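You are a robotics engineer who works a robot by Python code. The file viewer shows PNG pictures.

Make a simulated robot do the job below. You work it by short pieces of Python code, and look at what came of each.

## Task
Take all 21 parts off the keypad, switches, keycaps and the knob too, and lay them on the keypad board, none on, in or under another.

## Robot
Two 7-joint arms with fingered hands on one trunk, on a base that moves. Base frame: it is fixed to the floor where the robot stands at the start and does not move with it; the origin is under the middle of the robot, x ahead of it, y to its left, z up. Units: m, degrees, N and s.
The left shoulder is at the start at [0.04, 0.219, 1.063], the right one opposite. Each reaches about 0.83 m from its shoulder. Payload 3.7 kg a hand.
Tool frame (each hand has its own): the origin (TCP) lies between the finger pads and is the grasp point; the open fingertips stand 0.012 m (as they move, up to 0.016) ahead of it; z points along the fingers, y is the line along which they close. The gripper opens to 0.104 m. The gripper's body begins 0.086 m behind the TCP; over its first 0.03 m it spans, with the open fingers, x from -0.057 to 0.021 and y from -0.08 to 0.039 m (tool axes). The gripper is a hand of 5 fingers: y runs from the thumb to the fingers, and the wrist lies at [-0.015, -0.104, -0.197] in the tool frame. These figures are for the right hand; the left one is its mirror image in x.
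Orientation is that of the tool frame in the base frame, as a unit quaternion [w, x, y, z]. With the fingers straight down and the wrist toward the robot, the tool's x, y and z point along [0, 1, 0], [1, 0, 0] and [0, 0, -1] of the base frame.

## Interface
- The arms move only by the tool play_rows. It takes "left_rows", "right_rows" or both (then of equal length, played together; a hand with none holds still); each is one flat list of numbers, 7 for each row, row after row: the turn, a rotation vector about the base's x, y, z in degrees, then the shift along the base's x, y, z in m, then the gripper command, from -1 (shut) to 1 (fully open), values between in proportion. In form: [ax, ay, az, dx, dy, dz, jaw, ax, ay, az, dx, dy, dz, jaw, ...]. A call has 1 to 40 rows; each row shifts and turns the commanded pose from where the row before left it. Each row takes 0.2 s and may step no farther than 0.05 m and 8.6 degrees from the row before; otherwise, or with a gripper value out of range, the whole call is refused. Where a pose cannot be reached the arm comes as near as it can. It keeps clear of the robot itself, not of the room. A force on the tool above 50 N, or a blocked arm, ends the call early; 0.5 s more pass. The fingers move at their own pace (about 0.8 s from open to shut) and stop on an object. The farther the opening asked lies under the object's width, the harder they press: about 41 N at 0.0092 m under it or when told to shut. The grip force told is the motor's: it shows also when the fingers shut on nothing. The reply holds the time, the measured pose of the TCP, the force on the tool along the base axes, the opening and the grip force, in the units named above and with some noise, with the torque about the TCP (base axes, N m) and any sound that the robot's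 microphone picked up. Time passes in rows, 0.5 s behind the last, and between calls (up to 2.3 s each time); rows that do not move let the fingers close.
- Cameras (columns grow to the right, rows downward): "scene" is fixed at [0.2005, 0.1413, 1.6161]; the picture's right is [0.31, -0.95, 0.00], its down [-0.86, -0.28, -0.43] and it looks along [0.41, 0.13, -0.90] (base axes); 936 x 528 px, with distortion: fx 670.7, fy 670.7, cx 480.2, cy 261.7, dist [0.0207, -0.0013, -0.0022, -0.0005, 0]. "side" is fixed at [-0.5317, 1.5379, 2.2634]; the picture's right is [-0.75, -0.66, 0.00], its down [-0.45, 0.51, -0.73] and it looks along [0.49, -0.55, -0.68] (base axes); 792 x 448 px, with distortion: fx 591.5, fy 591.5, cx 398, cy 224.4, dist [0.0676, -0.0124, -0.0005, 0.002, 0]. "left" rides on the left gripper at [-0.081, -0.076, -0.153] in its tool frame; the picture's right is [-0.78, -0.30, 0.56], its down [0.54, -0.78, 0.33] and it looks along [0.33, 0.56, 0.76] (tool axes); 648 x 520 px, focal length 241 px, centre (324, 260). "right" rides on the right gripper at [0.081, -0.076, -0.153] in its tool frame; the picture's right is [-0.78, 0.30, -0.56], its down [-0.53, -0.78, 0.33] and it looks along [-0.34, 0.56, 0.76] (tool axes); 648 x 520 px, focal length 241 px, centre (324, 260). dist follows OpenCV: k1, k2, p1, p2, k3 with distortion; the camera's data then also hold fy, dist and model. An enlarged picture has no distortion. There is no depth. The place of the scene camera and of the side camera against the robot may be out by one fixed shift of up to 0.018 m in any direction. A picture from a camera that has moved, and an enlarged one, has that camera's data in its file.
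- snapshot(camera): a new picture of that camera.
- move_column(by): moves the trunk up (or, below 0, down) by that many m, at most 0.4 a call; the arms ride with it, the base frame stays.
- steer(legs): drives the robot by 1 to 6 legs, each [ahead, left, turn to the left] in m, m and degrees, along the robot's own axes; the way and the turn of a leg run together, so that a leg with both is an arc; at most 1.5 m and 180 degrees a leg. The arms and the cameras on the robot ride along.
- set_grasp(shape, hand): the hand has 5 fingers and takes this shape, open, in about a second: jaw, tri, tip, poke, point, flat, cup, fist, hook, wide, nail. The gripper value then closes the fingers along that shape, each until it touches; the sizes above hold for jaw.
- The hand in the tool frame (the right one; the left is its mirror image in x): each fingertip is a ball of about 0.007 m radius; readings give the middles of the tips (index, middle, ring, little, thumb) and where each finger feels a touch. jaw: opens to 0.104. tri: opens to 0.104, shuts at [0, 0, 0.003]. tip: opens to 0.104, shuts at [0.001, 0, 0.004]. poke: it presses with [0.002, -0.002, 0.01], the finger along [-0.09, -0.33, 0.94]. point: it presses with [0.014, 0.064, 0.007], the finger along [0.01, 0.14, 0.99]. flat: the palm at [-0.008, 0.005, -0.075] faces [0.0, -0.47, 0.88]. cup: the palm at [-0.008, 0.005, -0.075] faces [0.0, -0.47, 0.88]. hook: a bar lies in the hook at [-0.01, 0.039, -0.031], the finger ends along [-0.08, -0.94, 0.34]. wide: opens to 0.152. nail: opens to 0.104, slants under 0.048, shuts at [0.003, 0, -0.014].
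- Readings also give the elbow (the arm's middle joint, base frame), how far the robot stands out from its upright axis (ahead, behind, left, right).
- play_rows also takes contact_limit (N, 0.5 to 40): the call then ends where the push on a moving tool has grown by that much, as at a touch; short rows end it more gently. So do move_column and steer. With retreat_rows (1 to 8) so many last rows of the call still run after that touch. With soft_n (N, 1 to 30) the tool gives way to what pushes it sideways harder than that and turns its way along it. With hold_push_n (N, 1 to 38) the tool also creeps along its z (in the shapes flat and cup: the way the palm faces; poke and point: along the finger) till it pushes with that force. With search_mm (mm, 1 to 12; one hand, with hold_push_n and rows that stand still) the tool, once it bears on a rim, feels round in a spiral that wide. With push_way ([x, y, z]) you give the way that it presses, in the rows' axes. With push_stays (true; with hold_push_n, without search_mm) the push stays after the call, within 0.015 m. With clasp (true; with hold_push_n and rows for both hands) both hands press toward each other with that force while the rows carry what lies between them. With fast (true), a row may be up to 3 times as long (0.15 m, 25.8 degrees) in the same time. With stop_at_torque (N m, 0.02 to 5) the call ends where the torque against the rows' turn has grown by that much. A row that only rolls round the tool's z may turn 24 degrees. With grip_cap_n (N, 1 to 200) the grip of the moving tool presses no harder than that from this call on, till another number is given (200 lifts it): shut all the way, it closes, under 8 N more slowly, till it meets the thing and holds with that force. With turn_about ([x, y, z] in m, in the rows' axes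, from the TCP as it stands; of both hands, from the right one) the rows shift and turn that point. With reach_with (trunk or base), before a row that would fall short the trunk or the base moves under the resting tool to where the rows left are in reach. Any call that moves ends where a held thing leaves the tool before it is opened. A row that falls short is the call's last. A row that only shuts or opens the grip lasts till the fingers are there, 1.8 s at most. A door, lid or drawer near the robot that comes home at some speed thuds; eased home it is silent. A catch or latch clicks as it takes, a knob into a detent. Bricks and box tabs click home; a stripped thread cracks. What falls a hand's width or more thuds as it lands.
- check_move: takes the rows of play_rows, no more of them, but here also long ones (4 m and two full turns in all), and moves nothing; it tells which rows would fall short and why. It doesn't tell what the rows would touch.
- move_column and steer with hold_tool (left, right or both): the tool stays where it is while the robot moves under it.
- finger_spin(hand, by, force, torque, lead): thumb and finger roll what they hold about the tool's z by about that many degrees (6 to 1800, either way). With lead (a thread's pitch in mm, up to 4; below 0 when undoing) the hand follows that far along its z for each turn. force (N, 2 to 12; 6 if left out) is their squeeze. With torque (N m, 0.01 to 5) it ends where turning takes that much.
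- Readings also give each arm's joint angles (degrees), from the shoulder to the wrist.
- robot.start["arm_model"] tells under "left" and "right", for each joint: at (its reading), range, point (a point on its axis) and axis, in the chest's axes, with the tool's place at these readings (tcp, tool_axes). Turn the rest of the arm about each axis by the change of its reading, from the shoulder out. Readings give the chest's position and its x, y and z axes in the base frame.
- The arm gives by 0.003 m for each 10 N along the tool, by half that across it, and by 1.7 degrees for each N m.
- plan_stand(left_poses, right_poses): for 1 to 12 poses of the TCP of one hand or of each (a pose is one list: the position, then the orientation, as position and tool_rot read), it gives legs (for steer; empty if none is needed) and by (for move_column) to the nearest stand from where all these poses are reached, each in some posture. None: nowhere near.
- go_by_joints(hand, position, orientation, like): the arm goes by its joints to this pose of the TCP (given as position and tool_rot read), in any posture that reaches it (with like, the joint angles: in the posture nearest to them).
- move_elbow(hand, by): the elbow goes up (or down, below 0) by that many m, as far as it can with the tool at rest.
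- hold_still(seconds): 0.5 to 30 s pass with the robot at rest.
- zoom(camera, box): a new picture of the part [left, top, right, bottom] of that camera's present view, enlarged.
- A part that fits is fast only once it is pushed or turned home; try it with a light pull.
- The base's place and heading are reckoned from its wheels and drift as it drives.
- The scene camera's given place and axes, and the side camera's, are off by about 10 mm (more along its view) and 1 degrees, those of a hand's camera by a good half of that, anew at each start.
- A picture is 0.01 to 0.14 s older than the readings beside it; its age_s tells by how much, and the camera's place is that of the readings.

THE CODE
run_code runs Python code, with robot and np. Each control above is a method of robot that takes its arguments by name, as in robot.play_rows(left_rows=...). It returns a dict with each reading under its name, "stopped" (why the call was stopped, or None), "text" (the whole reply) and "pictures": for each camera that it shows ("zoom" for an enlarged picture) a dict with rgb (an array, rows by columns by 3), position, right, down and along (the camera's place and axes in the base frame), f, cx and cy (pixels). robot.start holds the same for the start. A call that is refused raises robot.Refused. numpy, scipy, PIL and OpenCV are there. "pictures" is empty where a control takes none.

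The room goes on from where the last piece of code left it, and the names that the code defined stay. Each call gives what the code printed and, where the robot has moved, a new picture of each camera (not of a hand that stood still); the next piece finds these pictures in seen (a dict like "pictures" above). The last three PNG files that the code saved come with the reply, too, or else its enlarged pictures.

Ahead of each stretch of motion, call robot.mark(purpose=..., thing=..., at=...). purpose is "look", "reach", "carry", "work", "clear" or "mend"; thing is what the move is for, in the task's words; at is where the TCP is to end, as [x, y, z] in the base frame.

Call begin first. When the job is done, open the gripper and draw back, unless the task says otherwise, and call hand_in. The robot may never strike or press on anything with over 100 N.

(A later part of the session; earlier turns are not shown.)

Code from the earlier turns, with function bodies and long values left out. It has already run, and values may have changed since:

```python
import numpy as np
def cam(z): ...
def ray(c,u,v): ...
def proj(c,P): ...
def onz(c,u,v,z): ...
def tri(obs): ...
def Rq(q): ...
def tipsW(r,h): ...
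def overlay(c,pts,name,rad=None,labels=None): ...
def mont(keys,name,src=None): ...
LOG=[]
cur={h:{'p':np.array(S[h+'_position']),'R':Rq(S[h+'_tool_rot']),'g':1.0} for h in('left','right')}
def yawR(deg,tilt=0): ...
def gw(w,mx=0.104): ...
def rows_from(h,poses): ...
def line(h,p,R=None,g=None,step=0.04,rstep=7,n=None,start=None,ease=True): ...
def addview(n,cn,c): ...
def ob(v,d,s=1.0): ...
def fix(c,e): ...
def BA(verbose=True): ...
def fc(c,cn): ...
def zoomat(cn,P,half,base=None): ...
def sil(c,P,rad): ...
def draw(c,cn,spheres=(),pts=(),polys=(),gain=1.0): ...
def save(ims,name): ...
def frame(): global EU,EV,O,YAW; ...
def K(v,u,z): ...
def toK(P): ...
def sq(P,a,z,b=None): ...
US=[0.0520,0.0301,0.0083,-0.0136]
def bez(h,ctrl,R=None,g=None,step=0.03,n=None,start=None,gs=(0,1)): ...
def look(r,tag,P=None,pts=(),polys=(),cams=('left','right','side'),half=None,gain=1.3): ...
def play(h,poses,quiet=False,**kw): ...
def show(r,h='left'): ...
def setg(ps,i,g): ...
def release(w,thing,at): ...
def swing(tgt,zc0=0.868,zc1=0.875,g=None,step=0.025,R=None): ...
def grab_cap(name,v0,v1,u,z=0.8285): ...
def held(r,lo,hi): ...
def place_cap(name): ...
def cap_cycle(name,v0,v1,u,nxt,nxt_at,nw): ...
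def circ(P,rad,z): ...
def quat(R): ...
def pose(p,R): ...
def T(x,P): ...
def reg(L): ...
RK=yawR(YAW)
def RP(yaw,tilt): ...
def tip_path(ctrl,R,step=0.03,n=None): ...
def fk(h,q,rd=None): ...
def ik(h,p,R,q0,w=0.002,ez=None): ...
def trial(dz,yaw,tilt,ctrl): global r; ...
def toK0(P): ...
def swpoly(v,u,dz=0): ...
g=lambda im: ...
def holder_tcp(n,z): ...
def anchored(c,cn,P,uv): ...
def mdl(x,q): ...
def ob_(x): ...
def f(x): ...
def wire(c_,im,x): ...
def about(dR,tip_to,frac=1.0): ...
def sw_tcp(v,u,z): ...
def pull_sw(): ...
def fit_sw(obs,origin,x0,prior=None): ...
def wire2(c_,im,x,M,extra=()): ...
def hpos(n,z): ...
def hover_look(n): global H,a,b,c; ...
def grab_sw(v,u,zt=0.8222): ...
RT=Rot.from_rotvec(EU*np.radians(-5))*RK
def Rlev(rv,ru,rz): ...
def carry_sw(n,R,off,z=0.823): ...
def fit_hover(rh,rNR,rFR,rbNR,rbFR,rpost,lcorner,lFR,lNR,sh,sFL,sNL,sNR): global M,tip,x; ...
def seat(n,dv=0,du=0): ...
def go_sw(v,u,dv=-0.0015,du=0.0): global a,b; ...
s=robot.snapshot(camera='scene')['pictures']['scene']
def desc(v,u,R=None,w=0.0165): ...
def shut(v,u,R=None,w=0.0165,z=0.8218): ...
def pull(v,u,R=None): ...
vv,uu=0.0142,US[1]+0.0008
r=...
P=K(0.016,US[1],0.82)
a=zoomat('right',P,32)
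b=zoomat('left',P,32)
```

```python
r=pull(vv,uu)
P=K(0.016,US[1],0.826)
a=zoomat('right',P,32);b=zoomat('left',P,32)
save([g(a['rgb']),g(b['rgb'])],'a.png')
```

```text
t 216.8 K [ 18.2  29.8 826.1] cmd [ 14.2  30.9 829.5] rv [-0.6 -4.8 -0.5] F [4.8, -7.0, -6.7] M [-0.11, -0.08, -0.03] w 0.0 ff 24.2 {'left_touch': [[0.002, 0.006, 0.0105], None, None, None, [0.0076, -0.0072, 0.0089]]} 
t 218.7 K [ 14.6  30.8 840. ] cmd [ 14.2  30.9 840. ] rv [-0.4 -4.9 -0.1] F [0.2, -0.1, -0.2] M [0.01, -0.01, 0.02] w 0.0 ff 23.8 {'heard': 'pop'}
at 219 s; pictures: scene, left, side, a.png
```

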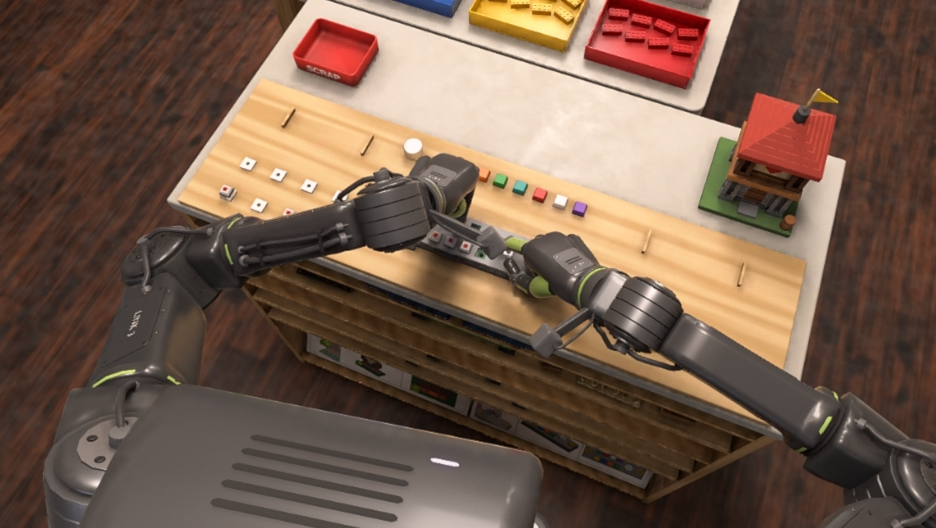

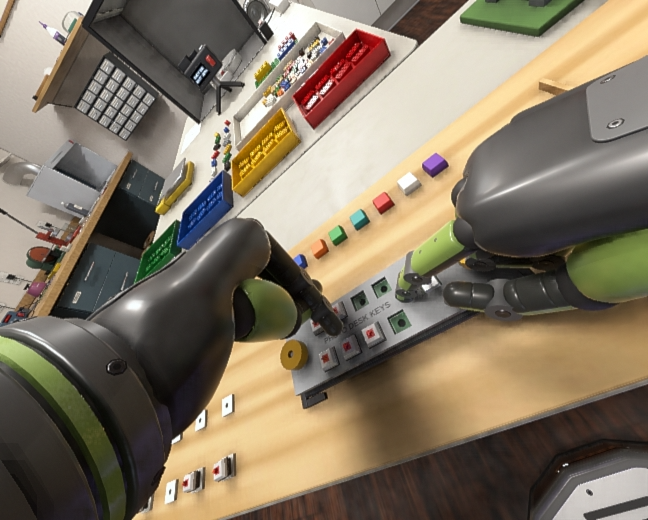

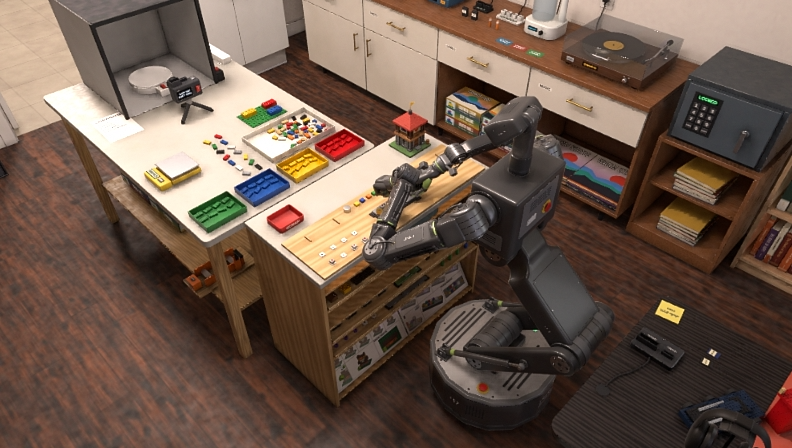

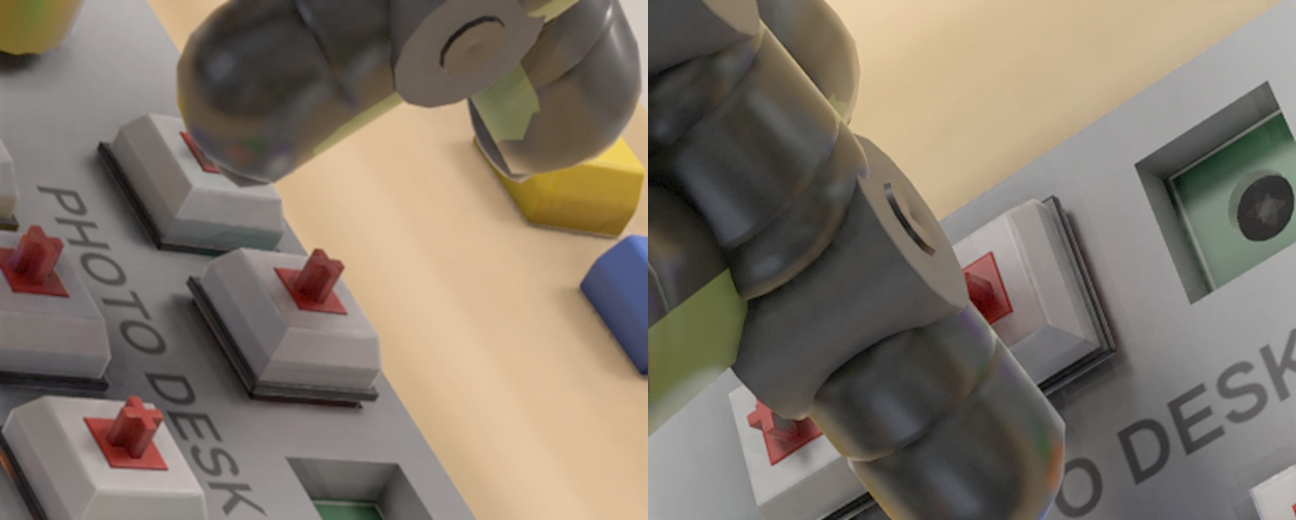

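```python
robot.mark(purpose='mend',thing='switch',at=list(K(0.0145,US[1]+0.002,0.826)))
G=gw(0.0175)
vv,uu=0.0145,US[1]+0.002
r=play('left',[(K(vv,uu,0.840),RT,G),(K(vv,uu,0.839),RT,G),(K(vv,uu,0.837),RT,G)])
P=K(0.016,US[1],0.82)
a=zoomat('right',P,24);b=zoomat('left',P,28)
save([g(a['rgb']),draw(b,'left',polys=swpoly(0.016,US[1]),gain=1.6)],'a.png')
```

```text
t 219.8 K [ 14.1  33.4 836.8] cmd [ 14.5  32.1 837. ] rv [-0.4 -4.9 -0.1] F [-0.9, -0.1, -0.4] M [-0.02, -0.02, -0.01] w 0.0168 ff 0.0 {}
at 220 s; pictures: scene, left, side, a.png
```

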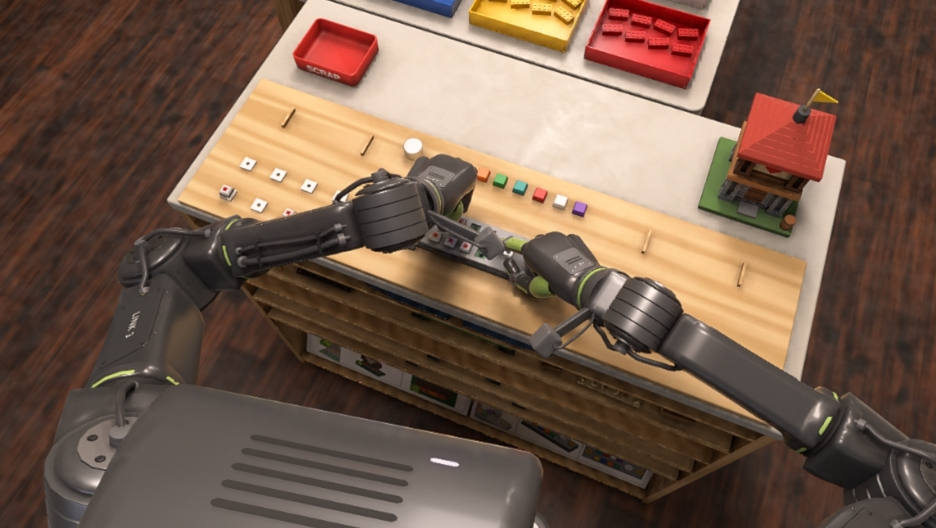

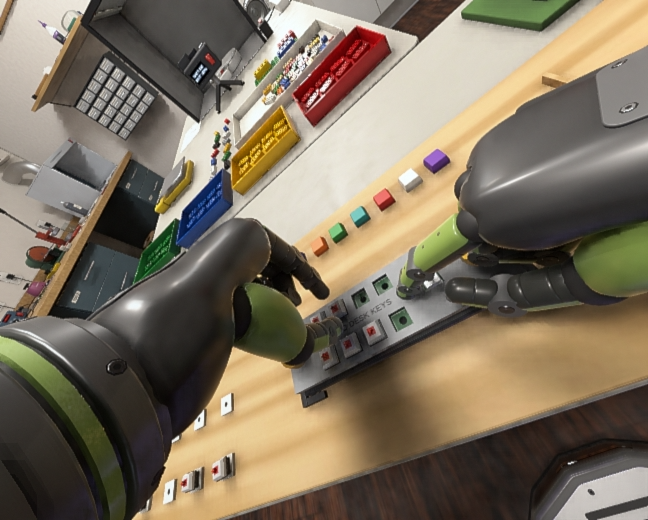

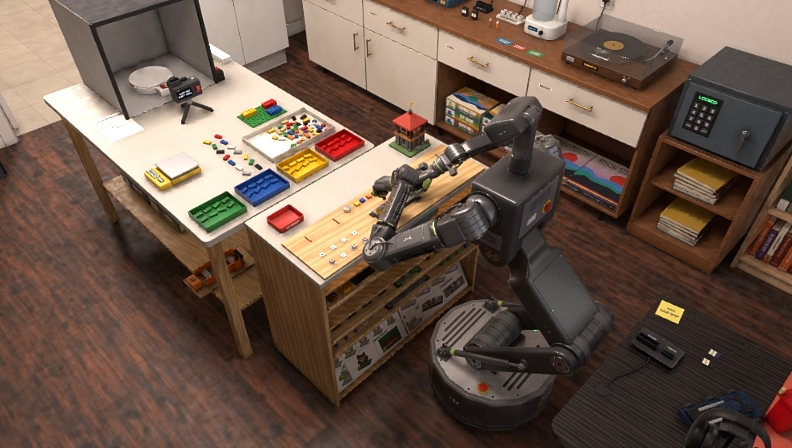

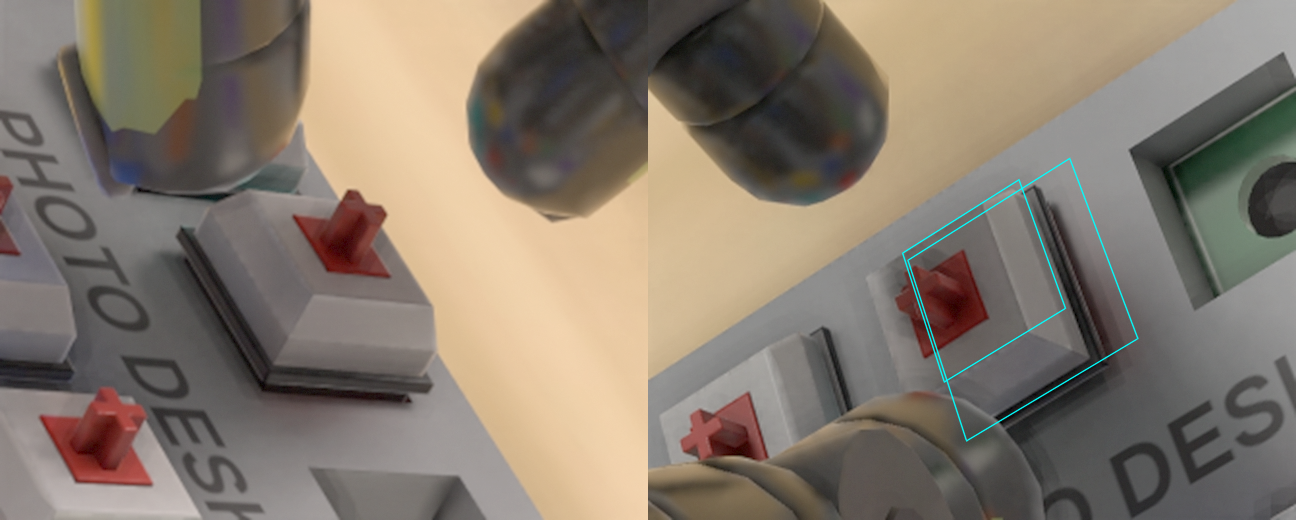

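```python
vv,uu=0.015,US[1]+0.0012
r=desc(vv,uu,w=0.0175)
G=gw(0.0175)
if r['left_position'][2]<0.8272:
    z=0.8235
    r=play('left',[(K(vv,uu,z),RT,G),(K(vv,uu,z),RT,G)]+[(K(vv,uu,z),RT,-1)]*4,grip_cap_n=14)
    if r['stopped']:
        r=play('left',[(K(vv,uu,z),RT,-1)]*4,grip_cap_n=14)
P=K(0.016,US[1],0.82)
a=zoomat('right',P,28);b=zoomat('left',P,32)
save([g(a['rgb']),g(b['rgb'])],'a.png')
```

```text
t 221.3 K [ 14.9  33.  825.9] cmd [ 15.   31.3 825.9] rv [-0.3 -4.9 -0.1] F [-0.5, 0.7, 0.6] M [0.0, 0.03, 0.0] w 0.0181 ff 0.0 {'left_touch': [None, None, None, None, [-0.0023, -0.0196, 0.0126]]} STOP stopped in row 5 (left hand): the force on the tool changed by as much as was asked; the commanded pose now lies on the row's line, as far along as the tool got
t 223.4 K [ 15.4  33.4 824.9] cmd [ 15.   31.3 823.5] rv [-0.4 -4.9 -0.1] F [-1.2, 1.6, 4.2] M [0.0, 0.0, 0.01] w 0.0039 ff 9.5 {'left_touch': [[0.0033, 0.009, 0.0091], None, None, None, [0.0028, -0.0053, 0.0088]]}
at 223 s; pictures: scene, left, side, a.png
```

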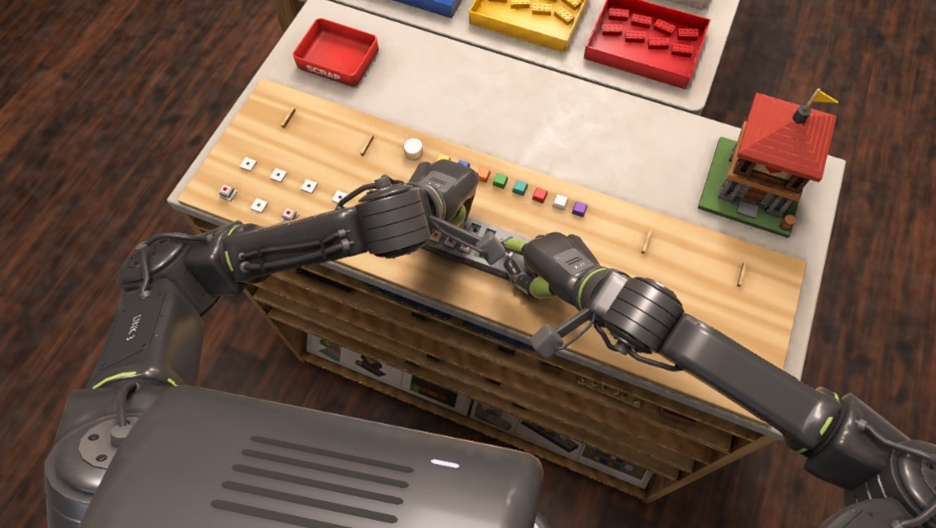

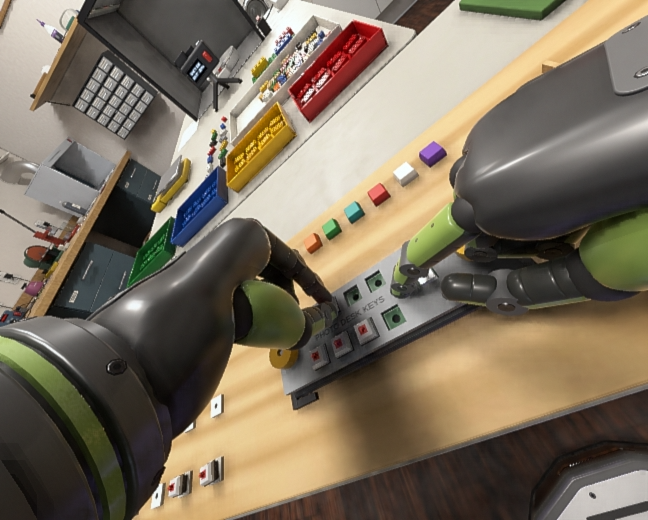

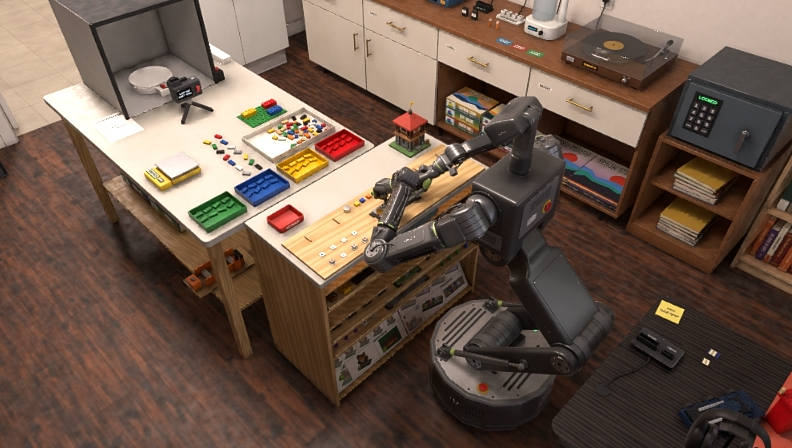

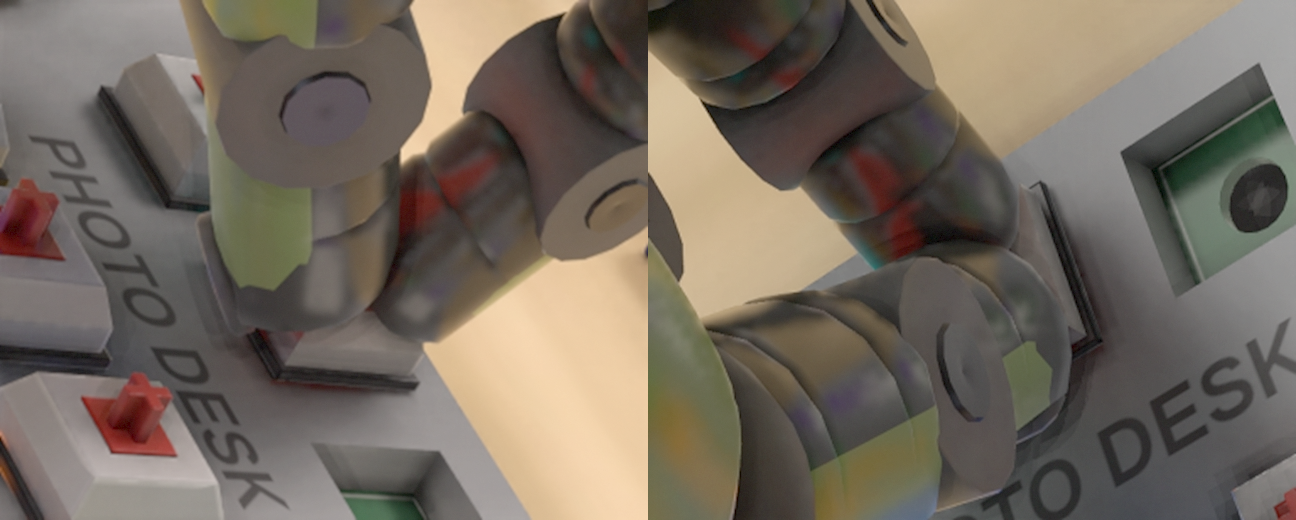

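```python
robot.mark(purpose='work',thing='switch',at=list(K(vv,uu,0.84)))
r=play('left',[(K(vv,uu,z),RT,-1) for z in (0.8245,0.826,0.8275,0.829,0.831)])
if held(r,0.011,0.018) and r['left_force'][2]>-6:
    r=play('left',[(K(vv,uu,z),RT,-1) for z in (0.834,0.837,0.840)],contact_limit=8)
P=K(0.016,US[1],0.826)
a=zoomat('right',P,32);b=zoomat('left',P,32)
save([g(a['rgb']),g(b['rgb'])],'a.png')
```

```text
t 224.9 K [ 16.7  34.2 831.9] cmd [ 15.   31.3 831. ] rv [-0.3 -4.9 -0.1] F [-0.1, 0.8, 0.9] M [-0.01, -0.07, 0.01] w 0.0 ff 12.7 {}
at 225 s; pictures: scene, right, left, side, a.png
```

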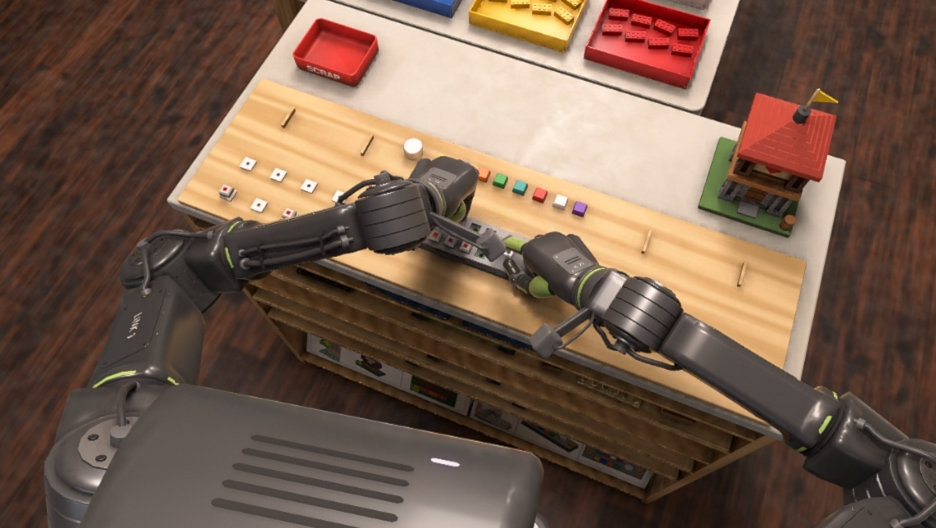

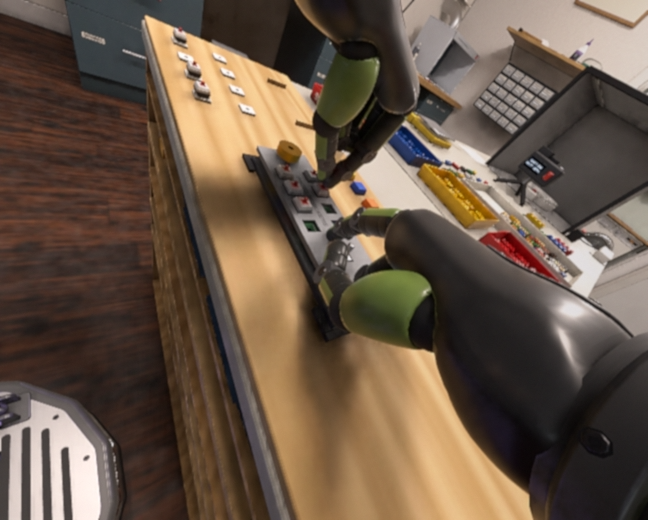

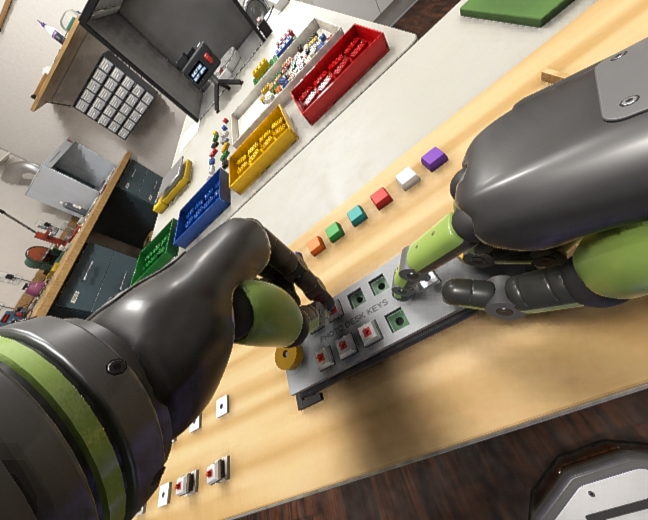

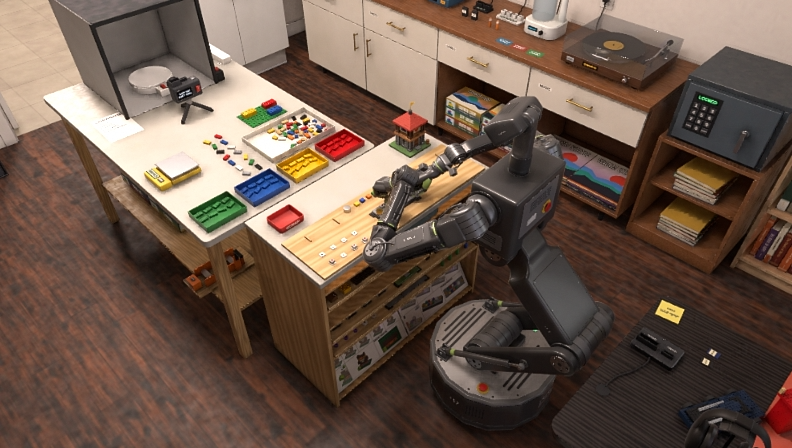

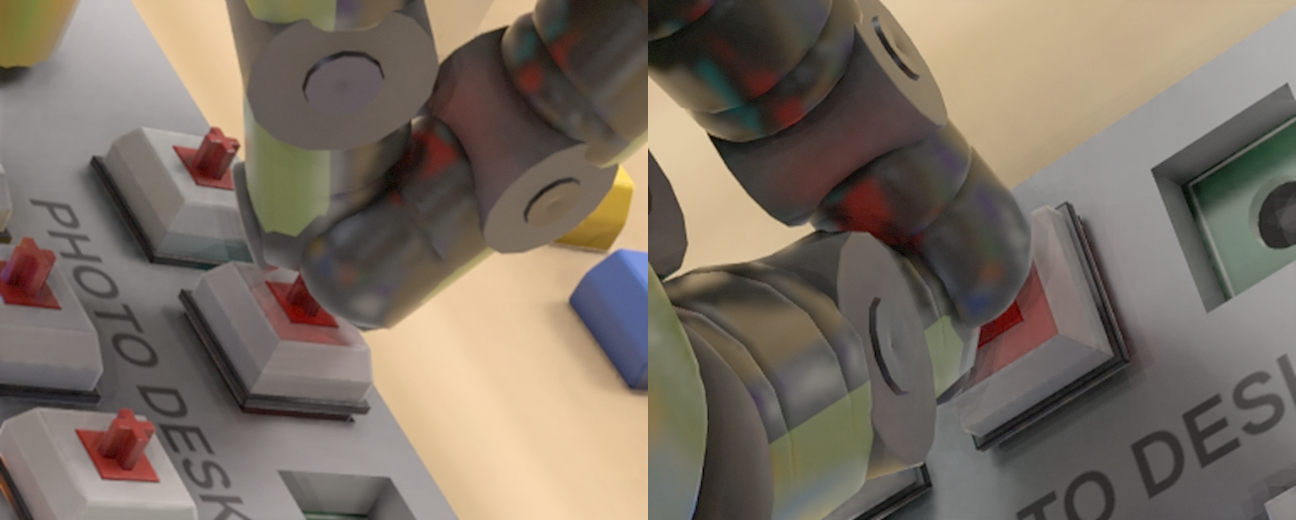

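```python
for i,rr in enumerate(LOG):
    if rr['t']<95: continue
    try:
        rv=(Rq(rr['left_tool_rot'])*RK.inv()).as_rotvec(degrees=True)
        ft=np.array(rr['left_fingertips'])*1000
        tt=rr.get('left_touch')
        ts='' if not tt else ' '.join(('%d:%s'%(k,np.round(np.array(x)*1000,1).tolist())) for k,x in enumerate(tt) if x is not None)
        print(i,rr['t'],np.round(toK(np.array(rr['left_position']))*1000,1).tolist(),np.round(rv,0).tolist(),'F',rr['left_force'],'w',round(rr['left_grip_width']*1000,1),'ff',rr['left_finger_force'],'I',np.round(ft[0],1).tolist(),'T',np.round(ft[4],1).tolist(),ts,rr.get('heard',''))
    except Exception as e: print(i,e)
```

```text
I [-1.3, 16.6, 4.0] T [0.6, -17.7, 2.6]  
69 123.4 [-17.9, -13.9, 824.6] [0.0, -0.0, 0.0] F [-1.0, 1.1, 3.7] w 0.9 ff 10.9 I [-1.2, 9.7, 3.9] T [0.8, -1.6, 3.2] 0:[1.0, 9.4, 9.8] 4:[3.0, -2.1, 9.4] 
70 124.8 [-16.9, -13.4, 827.1] [0.0, 0.0, 0.0] F [-1.5, 0.8, 0.5] w 0.0 ff 21.7 I [-1.3, 9.2, 3.0] T [0.8, -1.6, 3.2] 0:[2.8, 10.3, 10.5] 4:[5.2, -4.0, 10.1] pop
71 125.9 [-15.8, -12.3, 839.5] [0.0, 0.0, 0.0] F [0.0, -0.2, 0.7] w 0.0 ff 21.5 I [-0.2, 8.8, 4.1] T [2.4, -2.5, 2.1] 0:[3.8, 10.3, 10.2] 4:[6.0, -4.2, 10.5] 
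72 128.9 [-57.3, 209.7, 824.3] [-0.0, 0.0, 0.0] F [0.0, 0.6, -0.2] w 0.0 ff 22.2 I [-0.2, 8.8, 4.1] T [2.4, -2.5, 2.1] 0:[3.9, 9.9, 10.8] 4:[5.7, -4.0, 10.7] 
73 130.5 [-59.0, 210.3, 815.1] [-11.0, 1.0, 8.0] F [-0.2, -0.5, 1.7] w 0.0 ff 22.0 I [-0.2, 8.8, 4.1] T [2.4, -2.5, 2.1] 0:[4.2, 9.9, 10.9] 4:[6.0, -4.4, 10.1] 
74 131.6 [-57.6, 208.8, 812.9] [-11.0, 1.0, 8.0] F [-0.1, 0.1, -1.0] w 18.9 ff 0.0 I [-0.6, 16.9, 3.7] T [-0.2, -17.9, 3.0]  
75 134.6 [14.4, -13.3, 837.7] [-11.0, 1.0, 8.0] F [0.6, 0.7, -0.1] w 18.9 ff 0.1 I [-0.6, 16.9, 3.7] T [-0.2, -17.9, 3.0]  
76 136.3 [12.6, -11.9, 824.9] [-11.0, 1.0, 8.0] F [1.4, 0.4, 0.9] w 18.1 ff 0.0 I [-0.6, 16.9, 3.7] T [-0.2, -17.9, 3.0] 0:[5.3, 18.0, 10.4] 4:[5.6, -19.2, 11.9] 
77 137.3 [13.3, -13.7, 823.8] [-11.0, 1.0, 8.0] F [2.3, 1.2, 0.7] w 13.7 ff 9.1 I [-1.4, 10.6, 3.8] T [0.2, -7.5, 0.4] 0:[3.5, 10.2, 10.2] 4:[0.2, -4.0, 4.2] 
78 138.8 [12.5, -14.0, 832.3] [-11.0, 1.0, 8.0] F [-0.2, -0.5, 0.7] w 0.0 ff 3.0 I [-1.1, 9.3, 4.9] T [0.0, -5.8, 2.5]  
79 140.1 [15.1, -13.6, 844.9] [0.0, -0.0, 0.0] F [0.5, 0.2, -0.4] w 0.0 ff 15.4 I [-4.2, 3.6, 4.1] T [4.0, 0.0, 2.0]  
80 143.8 [15.0, -13.9, 845.0] [0.0, -0.0, 0.0] F [0.4, 0.0, 0.4] w 22.3 ff 0.1 I [-1.7, 18.9, -14.3] T [-1.7, -19.2, -15.0]  
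81 144.9 [16.7, -8.9, 814.8] [0.0, -0.0, 0.0] F [0.1, -0.2, -0.4] w 18.9 ff 0.0 I [-2.5, 15.6, -13.9] T [-2.7, -16.4, -14.8]  
82 146.7 [16.1, -10.5, 804.7] [0.0, -0.0, 0.0] F [0.4, 0.4, 2.2] w 19.6 ff 0.0 I [-3.1, 17.8, -13.2] T [-2.9, -18.7, -15.6] 0:[1.9, 13.0, -6.6] 4:[-0.1, -16.0, -6.2] 
83 148.3 [18.3, -9.7, 805.3] [0.0, -0.0, 0.0] F [2.2, 1.0, 2.1] w 13.5 ff 17.9 I [-3.2, 16.2, -12.6] T [-3.1, -9.8, -17.2] 0:[0.9, 9.9, -7.0] 4:[-1.7, -5.5, -13.2] pop
84 149.7 [17.7, -9.0, 807.0] [-0.0, -0.0, -0.0] F [4.3, -1.0, -0.2] w 8.9 ff 9.2 I [-2.4, 10.6, -14.6] T [-2.5, -8.9, -17.1] 0:[-0.9, 5.8, -8.9] 4:[-5.0, -5.0, -12.7] 
85 151.9 [17.1, -11.3, 821.5] [0.0, 0.0, -0.0] F [0.0, -0.8, 0.2] w 7.4 ff 9.1 I [-2.5, 11.1, -13.8] T [-2.5, -8.9, -17.1] 0:[-0.5, 5.3, -9.5] 4:[-3.1, -4.8, -11.7] 
86 155.4 [-55.3, 262.8, 804.3] [-1.0, -9.0, -0.0] F [0.2, 0.6, 1.2] w 7.3 ff 8.8 I [-2.5, 11.1, -13.8] T [-2.5, -8.9, -17.1] 0:[-0.8, 6.4, -8.9] 4:[-3.2, -4.6, -11.1] 
87 156.9 [-53.4, 262.3, 794.1] [-1.0, -9.0, -0.0] F [0.0, 0.7, 0.4] w 7.3 ff 8.9 I [-2.5, 11.1, -13.8] T [-2.5, -8.9, -17.1] 0:[-0.5, 6.4, -9.1] 4:[-2.4, -5.3, -12.6] 
88 158.2 [-55.8, 262.5, 795.4] [-1.0, -9.0, -0.0] F [-0.1, 0.0, 0.0] w 20.9 ff 0.1 I [-2.7, 16.8, -15.0] T [-2.7, -19.6, -14.7]  
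89 160.3 [-39.8, 200.6, 867.9] [0.0, 0.0, -0.0] F [-0.5, 0.4, -0.4] w 20.3 ff 0.0 I [-2.7, 16.8, -15.0] T [-2.9, -17.6, -14.8]  
90 164.4 [-16.4, 7.7, 838.5] [0.0, 0.0, -0.0] F [-0.1, 0.3, -0.4] w 19.3 ff 0.0 I [1.0, 16.6, 4.1] T [0.1, -16.4, 3.2]  
91 166.0 [-16.8, 8.0, 824.9] [0.0, 0.0, -0.0] F [-0.9, 0.3, 0.6] w 19.3 ff 0.0 I [1.0, 16.6, 4.1] T [0.1, -16.4, 3.2] 0:[-2.9, 17.7, 11.6] 
92 167.7 [-17.6, 7.2, 825.2] [0.0, -0.0, -0.0] F [2.4, -0.3, 2.4] w 10.2 ff 4.9 I [-1.3, 10.4, 3.0] T [-0.4, -7.9, 1.4] 0:[-1.8, 9.7, 8.9] 4:[-1.0, -2.5, 6.9] 
93 168.6 [-17.4, 7.2, 825.2] [0.0, -0.0, -0.0] F [1.4, -0.3, 2.5] w 10.6 ff 4.7 I [-1.3, 10.4, 3.0] T [-0.4, -7.9, 1.4] 0:[-2.5, 9.9, 9.4] 4:[-1.2, -3.0, 6.1] 
94 169.7 [-17.9, 6.6, 827.3] [0.0, -0.0, -0.0] F [2.1, -0.6, -0.2] w 8.1 ff 5.3 I [-1.4, 7.8, 2.2] T [-1.0, -4.0, 1.1] 0:[4.1, 8.3, 10.3] 
95 174.0 [-17.7, 6.5, 827.4] [0.0, -0.0, -0.0] F [0.9, 0.6, -0.1] w 7.6 ff 4.9 I [-1.4, 7.8, 2.2] T [-1.0, -4.0, 1.1] 0:[3.1, 7.2, 8.5] 
96 175.7 [-17.2, 8.4, 826.3] [0.0, -1.0, -0.0] F [2.9, -0.9, 7.0] w 8.2 ff 5.0 I [-2.1, 6.1, 2.5] T [-1.0, -4.0, 1.1] 0:[1.9, 7.1, 8.7] 4:[-0.2, -1.5, 6.0] 
97 177.6 [15.1, 9.7, 844.4] [0.0, -0.0, 0.0] F [-0.1, -0.2, 0.3] w 20.0 ff 0.0 I [0.4, 16.5, 4.2] T [-0.1, -18.2, 3.7]  
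98 180.8 [16.1, 10.1, 814.3] [0.0, -0.0, 0.0] F [-0.3, 0.4, -0.7] w 15.3 ff 0.0 I [-2.6, 14.1, -13.5] T [-2.1, -15.6, -15.5]  
99 182.1 [16.0, 13.5, 811.4] [0.0, 0.0, 0.0] F [0.9, -0.2, 0.5] w 14.9 ff 0.1 I [-2.6, 14.1, -13.5] T [-1.0, -14.9, -14.7] 4:[-3.5, -29.6, -11.0] 
100 183.0 [16.3, 12.8, 845.5] [0.0, -0.0, 0.0] F [0.5, -0.9, -0.1] w 14.9 ff 0.0 I [-2.6, 14.1, -13.5] T [-1.0, -14.9, -14.7]  
101 185.6 [15.8, 12.8, 836.4] [0.0, -0.0, 0.0] F [0.2, -0.2, 0.3] w 10.4 ff 5.7 I [-0.7, 8.1, 2.4] T [0.2, -13.4, 2.9]  
102 187.4 [15.3, 8.8, 828.0] [0.0, -0.0, 0.0] F [1.1, -0.8, 1.4] w 6.2 ff 0.1 I [-0.9, 9.7, 4.3] T [-0.1, -11.8, 2.7] 0:[-1.3, 7.3, 7.9] 
103 188.5 [16.3, 9.1, 825.9] [0.0, -0.0, -0.0] F [1.1, -0.1, 6.5] w 4.8 ff 6.2 I [-1.2, 7.7, 4.1] T [1.3, -6.9, 2.8] 0:[-1.0, 6.3, 7.9] 4:[0.3, -4.3, 8.2] 
104 189.6 [15.9, 9.3, 827.4] [0.0, -0.0, -0.0] F [0.4, 0.0, 7.2] w 3.3 ff 5.2 I [-0.9, 6.8, 3.2] T [0.1, -4.8, 1.8] 0:[0.4, 6.9, 8.4] 4:[0.0, -1.9, 6.7] 
105 190.5 [13.5, 11.3, 827.4] [-0.0, -5.0, -0.0] F [-0.5, -0.3, 1.1] w 15.4 ff 0.0 I [0.0, 15.1, 4.6] T [-0.3, -12.7, 2.1]  
106 191.7 [15.7, 10.4, 826.4] [-0.0, -5.0, -0.0] F [0.3, -0.1, 0.6] w 17.7 ff 0.1 I [0.0, 15.1, 4.6] T [-0.2, -15.7, 3.7] 4:[-4.1, -19.3, 12.1] 
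107 194.1 [14.1, 10.5, 824.9] [-0.0, -6.0, 0.0] F [-0.9, 0.5, 4.8] w 0.9 ff 10.5 I [-2.1, 7.0, 3.6] T [-0.6, -4.3, 1.5] 0:[2.1, 8.4, 9.6] 4:[3.3, -5.8, 8.7] 
108 196.5 [14.0, 11.0, 831.9] [-0.0, -5.0, -0.0] F [1.6, -1.1, 1.7] w 0.7 ff 24.1 I [-2.2, 7.5, 3.7] T [1.5, -3.2, 1.5] 0:[2.8, 8.9, 11.4] 4:[6.5, -5.3, 8.8] pop
109 198.2 [14.3, 10.5, 839.4] [-0.0, -5.0, -0.0] F [-0.3, -0.5, -0.2] w 0.6 ff 23.9 I [-2.2, 7.5, 3.7] T [1.9, -2.5, 2.5] 0:[3.3, 9.2, 11.1] 4:[4.5, -5.2, 8.8] 
110 201.9 [-59.6, 362.6, 823.2] [-10.0, -6.0, 8.0] F [0.2, -0.1, -0.2] w 0.6 ff 23.6 I [-1.5, 6.9, 3.6] T [1.9, -2.5, 2.5] 0:[2.4, 8.4, 11.1] 4:[5.1, -5.1, 9.5] 
111 203.3 [-61.1, 362.2, 813.5] [-10.0, -6.0, 8.0] F [-0.4, -0.4, 1.2] w 0.6 ff 23.7 I [-1.5, 6.9, 3.6] T [1.9, -2.5, 2.5] 0:[3.4, 9.6, 11.1] 4:[5.2, -5.5, 9.5] 
112 204.6 [-61.0, 362.1, 813.3] [-10.0, -6.0, 8.0] F [-0.6, -0.2, 0.0] w 18.7 ff 0.0 I [0.5, 16.3, 5.4] T [0.1, -16.4, 2.9]  
113 206.4 [-59.0, 363.1, 811.6] [-10.0, -6.0, 8.0] F [0.4, -0.5, -0.5] w 17.2 ff 0.0 I [-0.4, 14.6, 4.5] T [0.1, -16.4, 2.9]  
114 208.1 [-59.7, 362.6, 812.7] [-10.0, -6.0, 8.0] F [-0.1, 0.5, -0.3] w 17.2 ff 0.1 I [-0.4, 14.6, 4.5] T [0.1, -16.4, 2.9]  
115 211.2 [15.5, 31.5, 837.3] [-0.0, -5.0, -0.0] F [-0.4, 0.7, -0.6] w 17.2 ff 0.0 I [-0.4, 14.6, 4.5] T [0.1, -16.4, 2.9]  
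116 212.8 [15.4, 31.1, 826.6] [-0.0, -5.0, -0.0] F [0.2, -0.4, 1.3] w 17.6 ff 0.1 I [-0.4, 14.6, 4.5] T [0.1, -16.4, 2.9] 4:[-4.5, -18.9, 12.0] 
117 215.1 [16.6, 30.7, 823.7] [-0.0, -5.0, -0.0] F [-0.6, 2.7, 7.2] w 0.0 ff 11.5 I [-3.4, 4.0, 3.4] T [0.9, -6.3, 1.3] 0:[0.7, 6.1, 9.6] 4:[3.2, -6.9, 7.6] 
118 216.8 [18.2, 29.8, 826.1] [-1.0, -5.0, -0.0] F [4.8, -7.0, -6.7] w 0.0 ff 24.2 I [-2.0, 3.5, 4.0] T [1.8, -5.4, 2.2] 0:[2.0, 6.0, 10.5] 4:[7.6, -7.2, 8.9] 
119 218.7 [14.6, 30.8, 840.0] [-0.0, -5.0, -0.0] F [0.2, -0.1, -0.2] w 0.0 ff 23.8 I [-6.5, -21.1, -7.8] T [0.3, 16.5, -6.4]  pop
120 219.8 [14.1, 33.4, 836.8] [-0.0, -5.0, -0.0] F [-0.9, -0.1, -0.4] w 16.8 ff 0.0 I [-1.2, 14.6, 3.7] T [0.1, -17.4, 2.4]  
121 221.3 [14.9, 33.0, 825.9] [-0.0, -5.0, -0.0] F [-0.5, 0.7, 0.6] w 18.1 ff 0.0 I [-1.2, 14.6, 3.7] T [-0.2, -16.4, 3.3] 4:[-2.3, -19.6, 12.6] 
122 223.4 [15.4, 33.4, 824.9] [-0.0, -5.0, -0.0] F [-1.2, 1.6, 4.2] w 3.9 ff 9.5 I [-1.0, 8.2, 3.0] T [0.4, -3.8, 1.8] 0:[3.3, 9.0, 9.1] 4:[2.8, -5.3, 8.8] 
123 224.9 [16.7, 34.2, 831.9] [-0.0, -5.0, -0.0] F [-0.1, 0.8, 0.9] w 0.0 ff 12.7 I [-1.9, 1.7, 2.7] T [5.3, 0.4, -0.1]
at 225 s; pictures: none, as the robot has not moved
```

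```python
robot.mark(purpose='mend',thing='switch',at=list(K(0.017,0.032,0.806)))
RN=Rlev(0,4,0)
r=play('left',[(K(0.016,0.032,0.838),Rlev(0,-1,0),gw(0.015)),(K(0.017,0.032,0.845),RN,gw(0.015))])
r=robot.set_grasp(shape='nail',hand='left');LOG.append(r);show(r)
cur['left']['g']=1.0
G=gw(0.015)
r=play('left',[(K(0.017,0.032,0.845),RN,G)]+[(K(0.017,0.032,z),RN,G) for z in (0.838,0.828,0.820,0.817)])
print(np.array(r['left_fingertips'])[[0,4]]*1000)
P=K(0.016,US[1],0.822)
a=zoomat('right',P,40);b=zoomat('left',P,40)
save([g(a['rgb']),draw(b,'left',polys=swpoly(0.016,US[1]),gain=1.6)],'a.png')
```

```text
t 225.9 K [ 18.3  34.6 844.6] cmd [ 17.  32. 845.] rv [ 0.5  4.  -0.2] F [-0.1, -0.2, 0.3] M [0.02, -0.02, 0.02] w 0.0129 ff 0.1 {} 
t 226.8 K [ 18.1  34.8 844.5] cmd [ 17.  32. 845.] rv [ 0.5  3.9 -0.2] F [-0.1, 0.2, -0.2] M [0.01, 0.03, -0.01] w 0.0979 ff 0.0 {} 
t 230.2 K [ 18.   32.8 816.9] cmd [ 17.  32. 817.] rv [ 0.5  3.9 -0.2] F [0.4, 0.1, 0.7] M [-0.01, 0.0, -0.03] w 0.0145 ff 0.1 {} 
[[ -3.   15.1 -13. ]
 [ -2.3 -15.4 -15.3]]
at 230 s; pictures: scene, right, left, side, a.png
```

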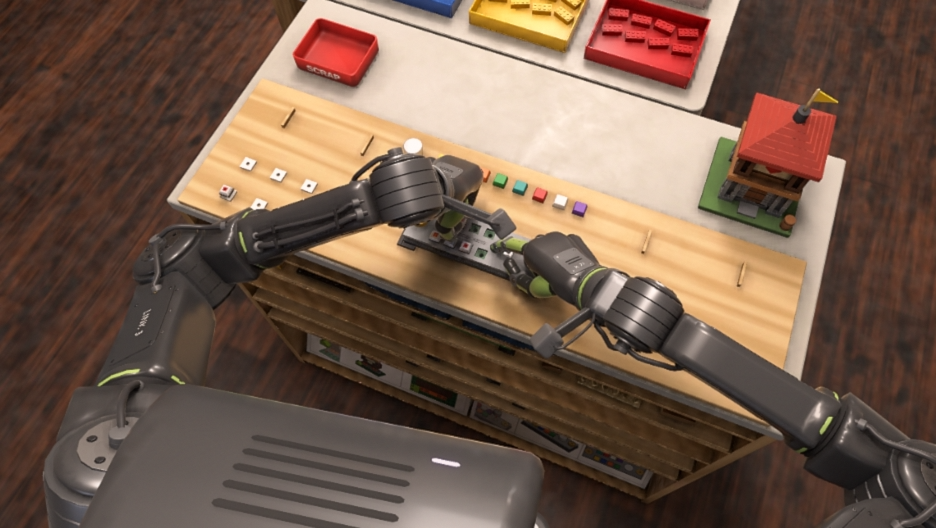

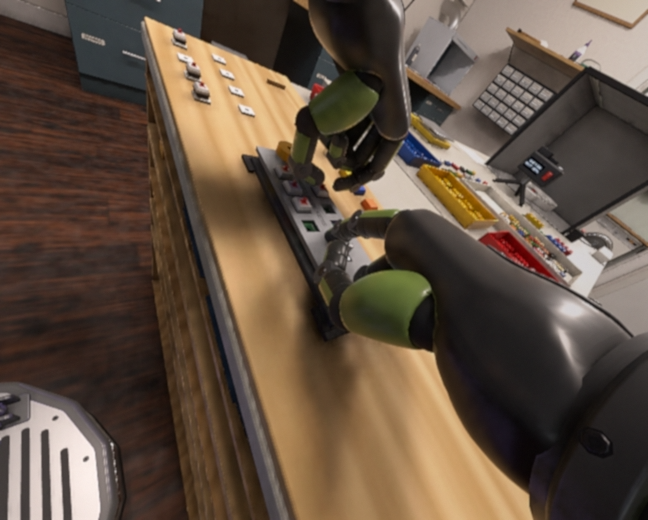

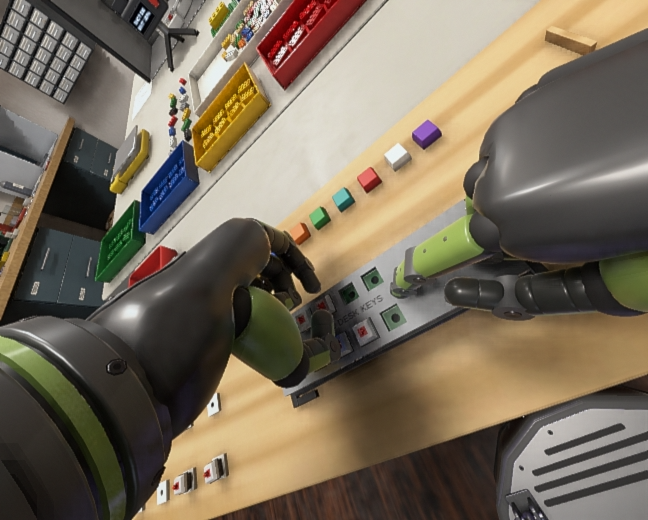

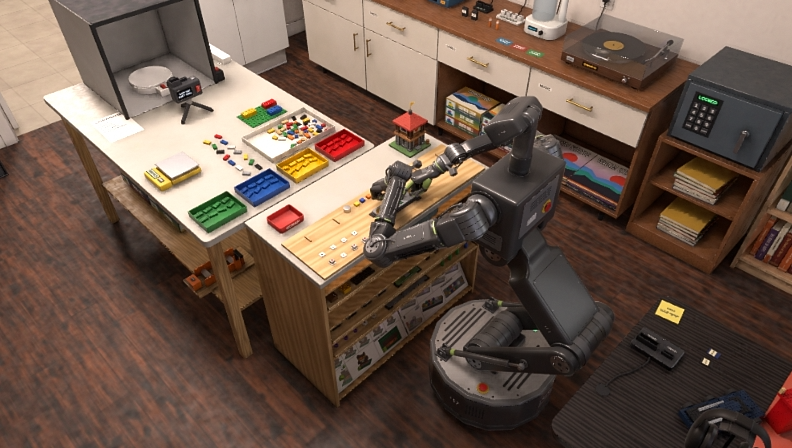

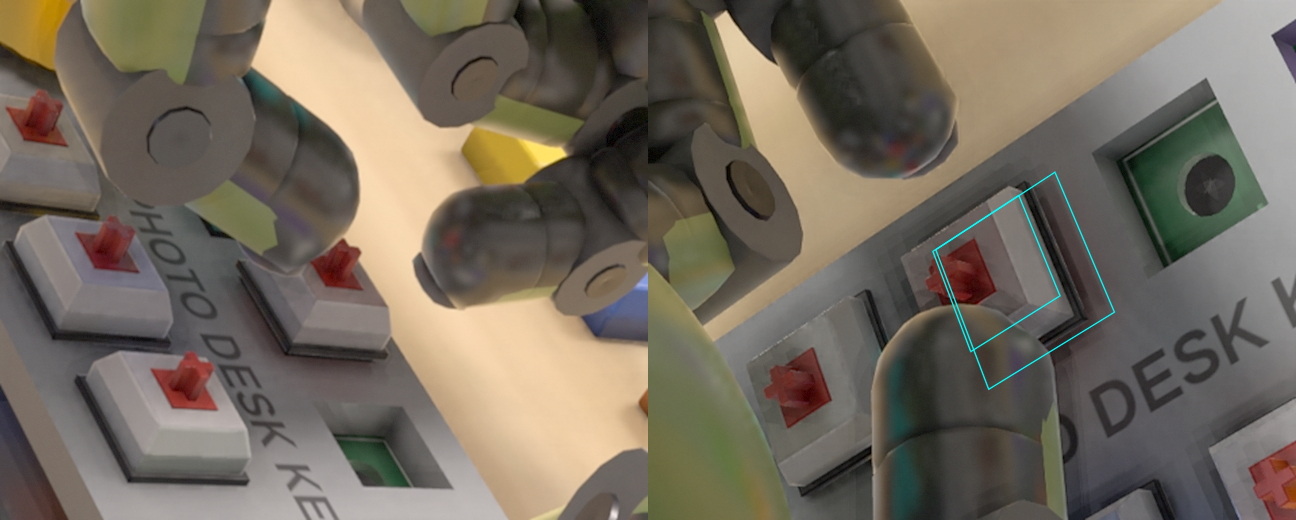

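```python
vv,uu=0.0160,0.032
r=play('left',[(K(vv,uu,z),RN,G) for z in (0.812,0.809,0.807,0.805,0.8035)],contact_limit=3)
P=K(0.016,US[1],0.82)
a=zoomat('right',P,36);b=zoomat('left',P,36)
save([g(a['rgb']),g(b['rgb'])],'a.png')
print(np.array(r['left_fingertips'])[[0,4]]*1000)
```

```text
t 231.7 K [ 16.7  33.7 808.6] cmd [ 16.   32.  808.6] rv [ 0.5  4.  -0.3] F [-0.9, 1.1, 1.1] M [-0.05, 0.04, 0.02] w 0.0145 ff 0.1 {'left_touch': [None, None, None, None, [-0.0002, -0.0301, -0.0128]]} STOP stopped in row 5 (left hand): the force on the tool changed by as much as was asked; the commanded pose now lies on the row's line, as far along as the tool got
[[ -3.   15.1 -13. ]
 [ -3.1 -15.7 -15.6]]
at 232 s; pictures: scene, right, left, side, a.png
```

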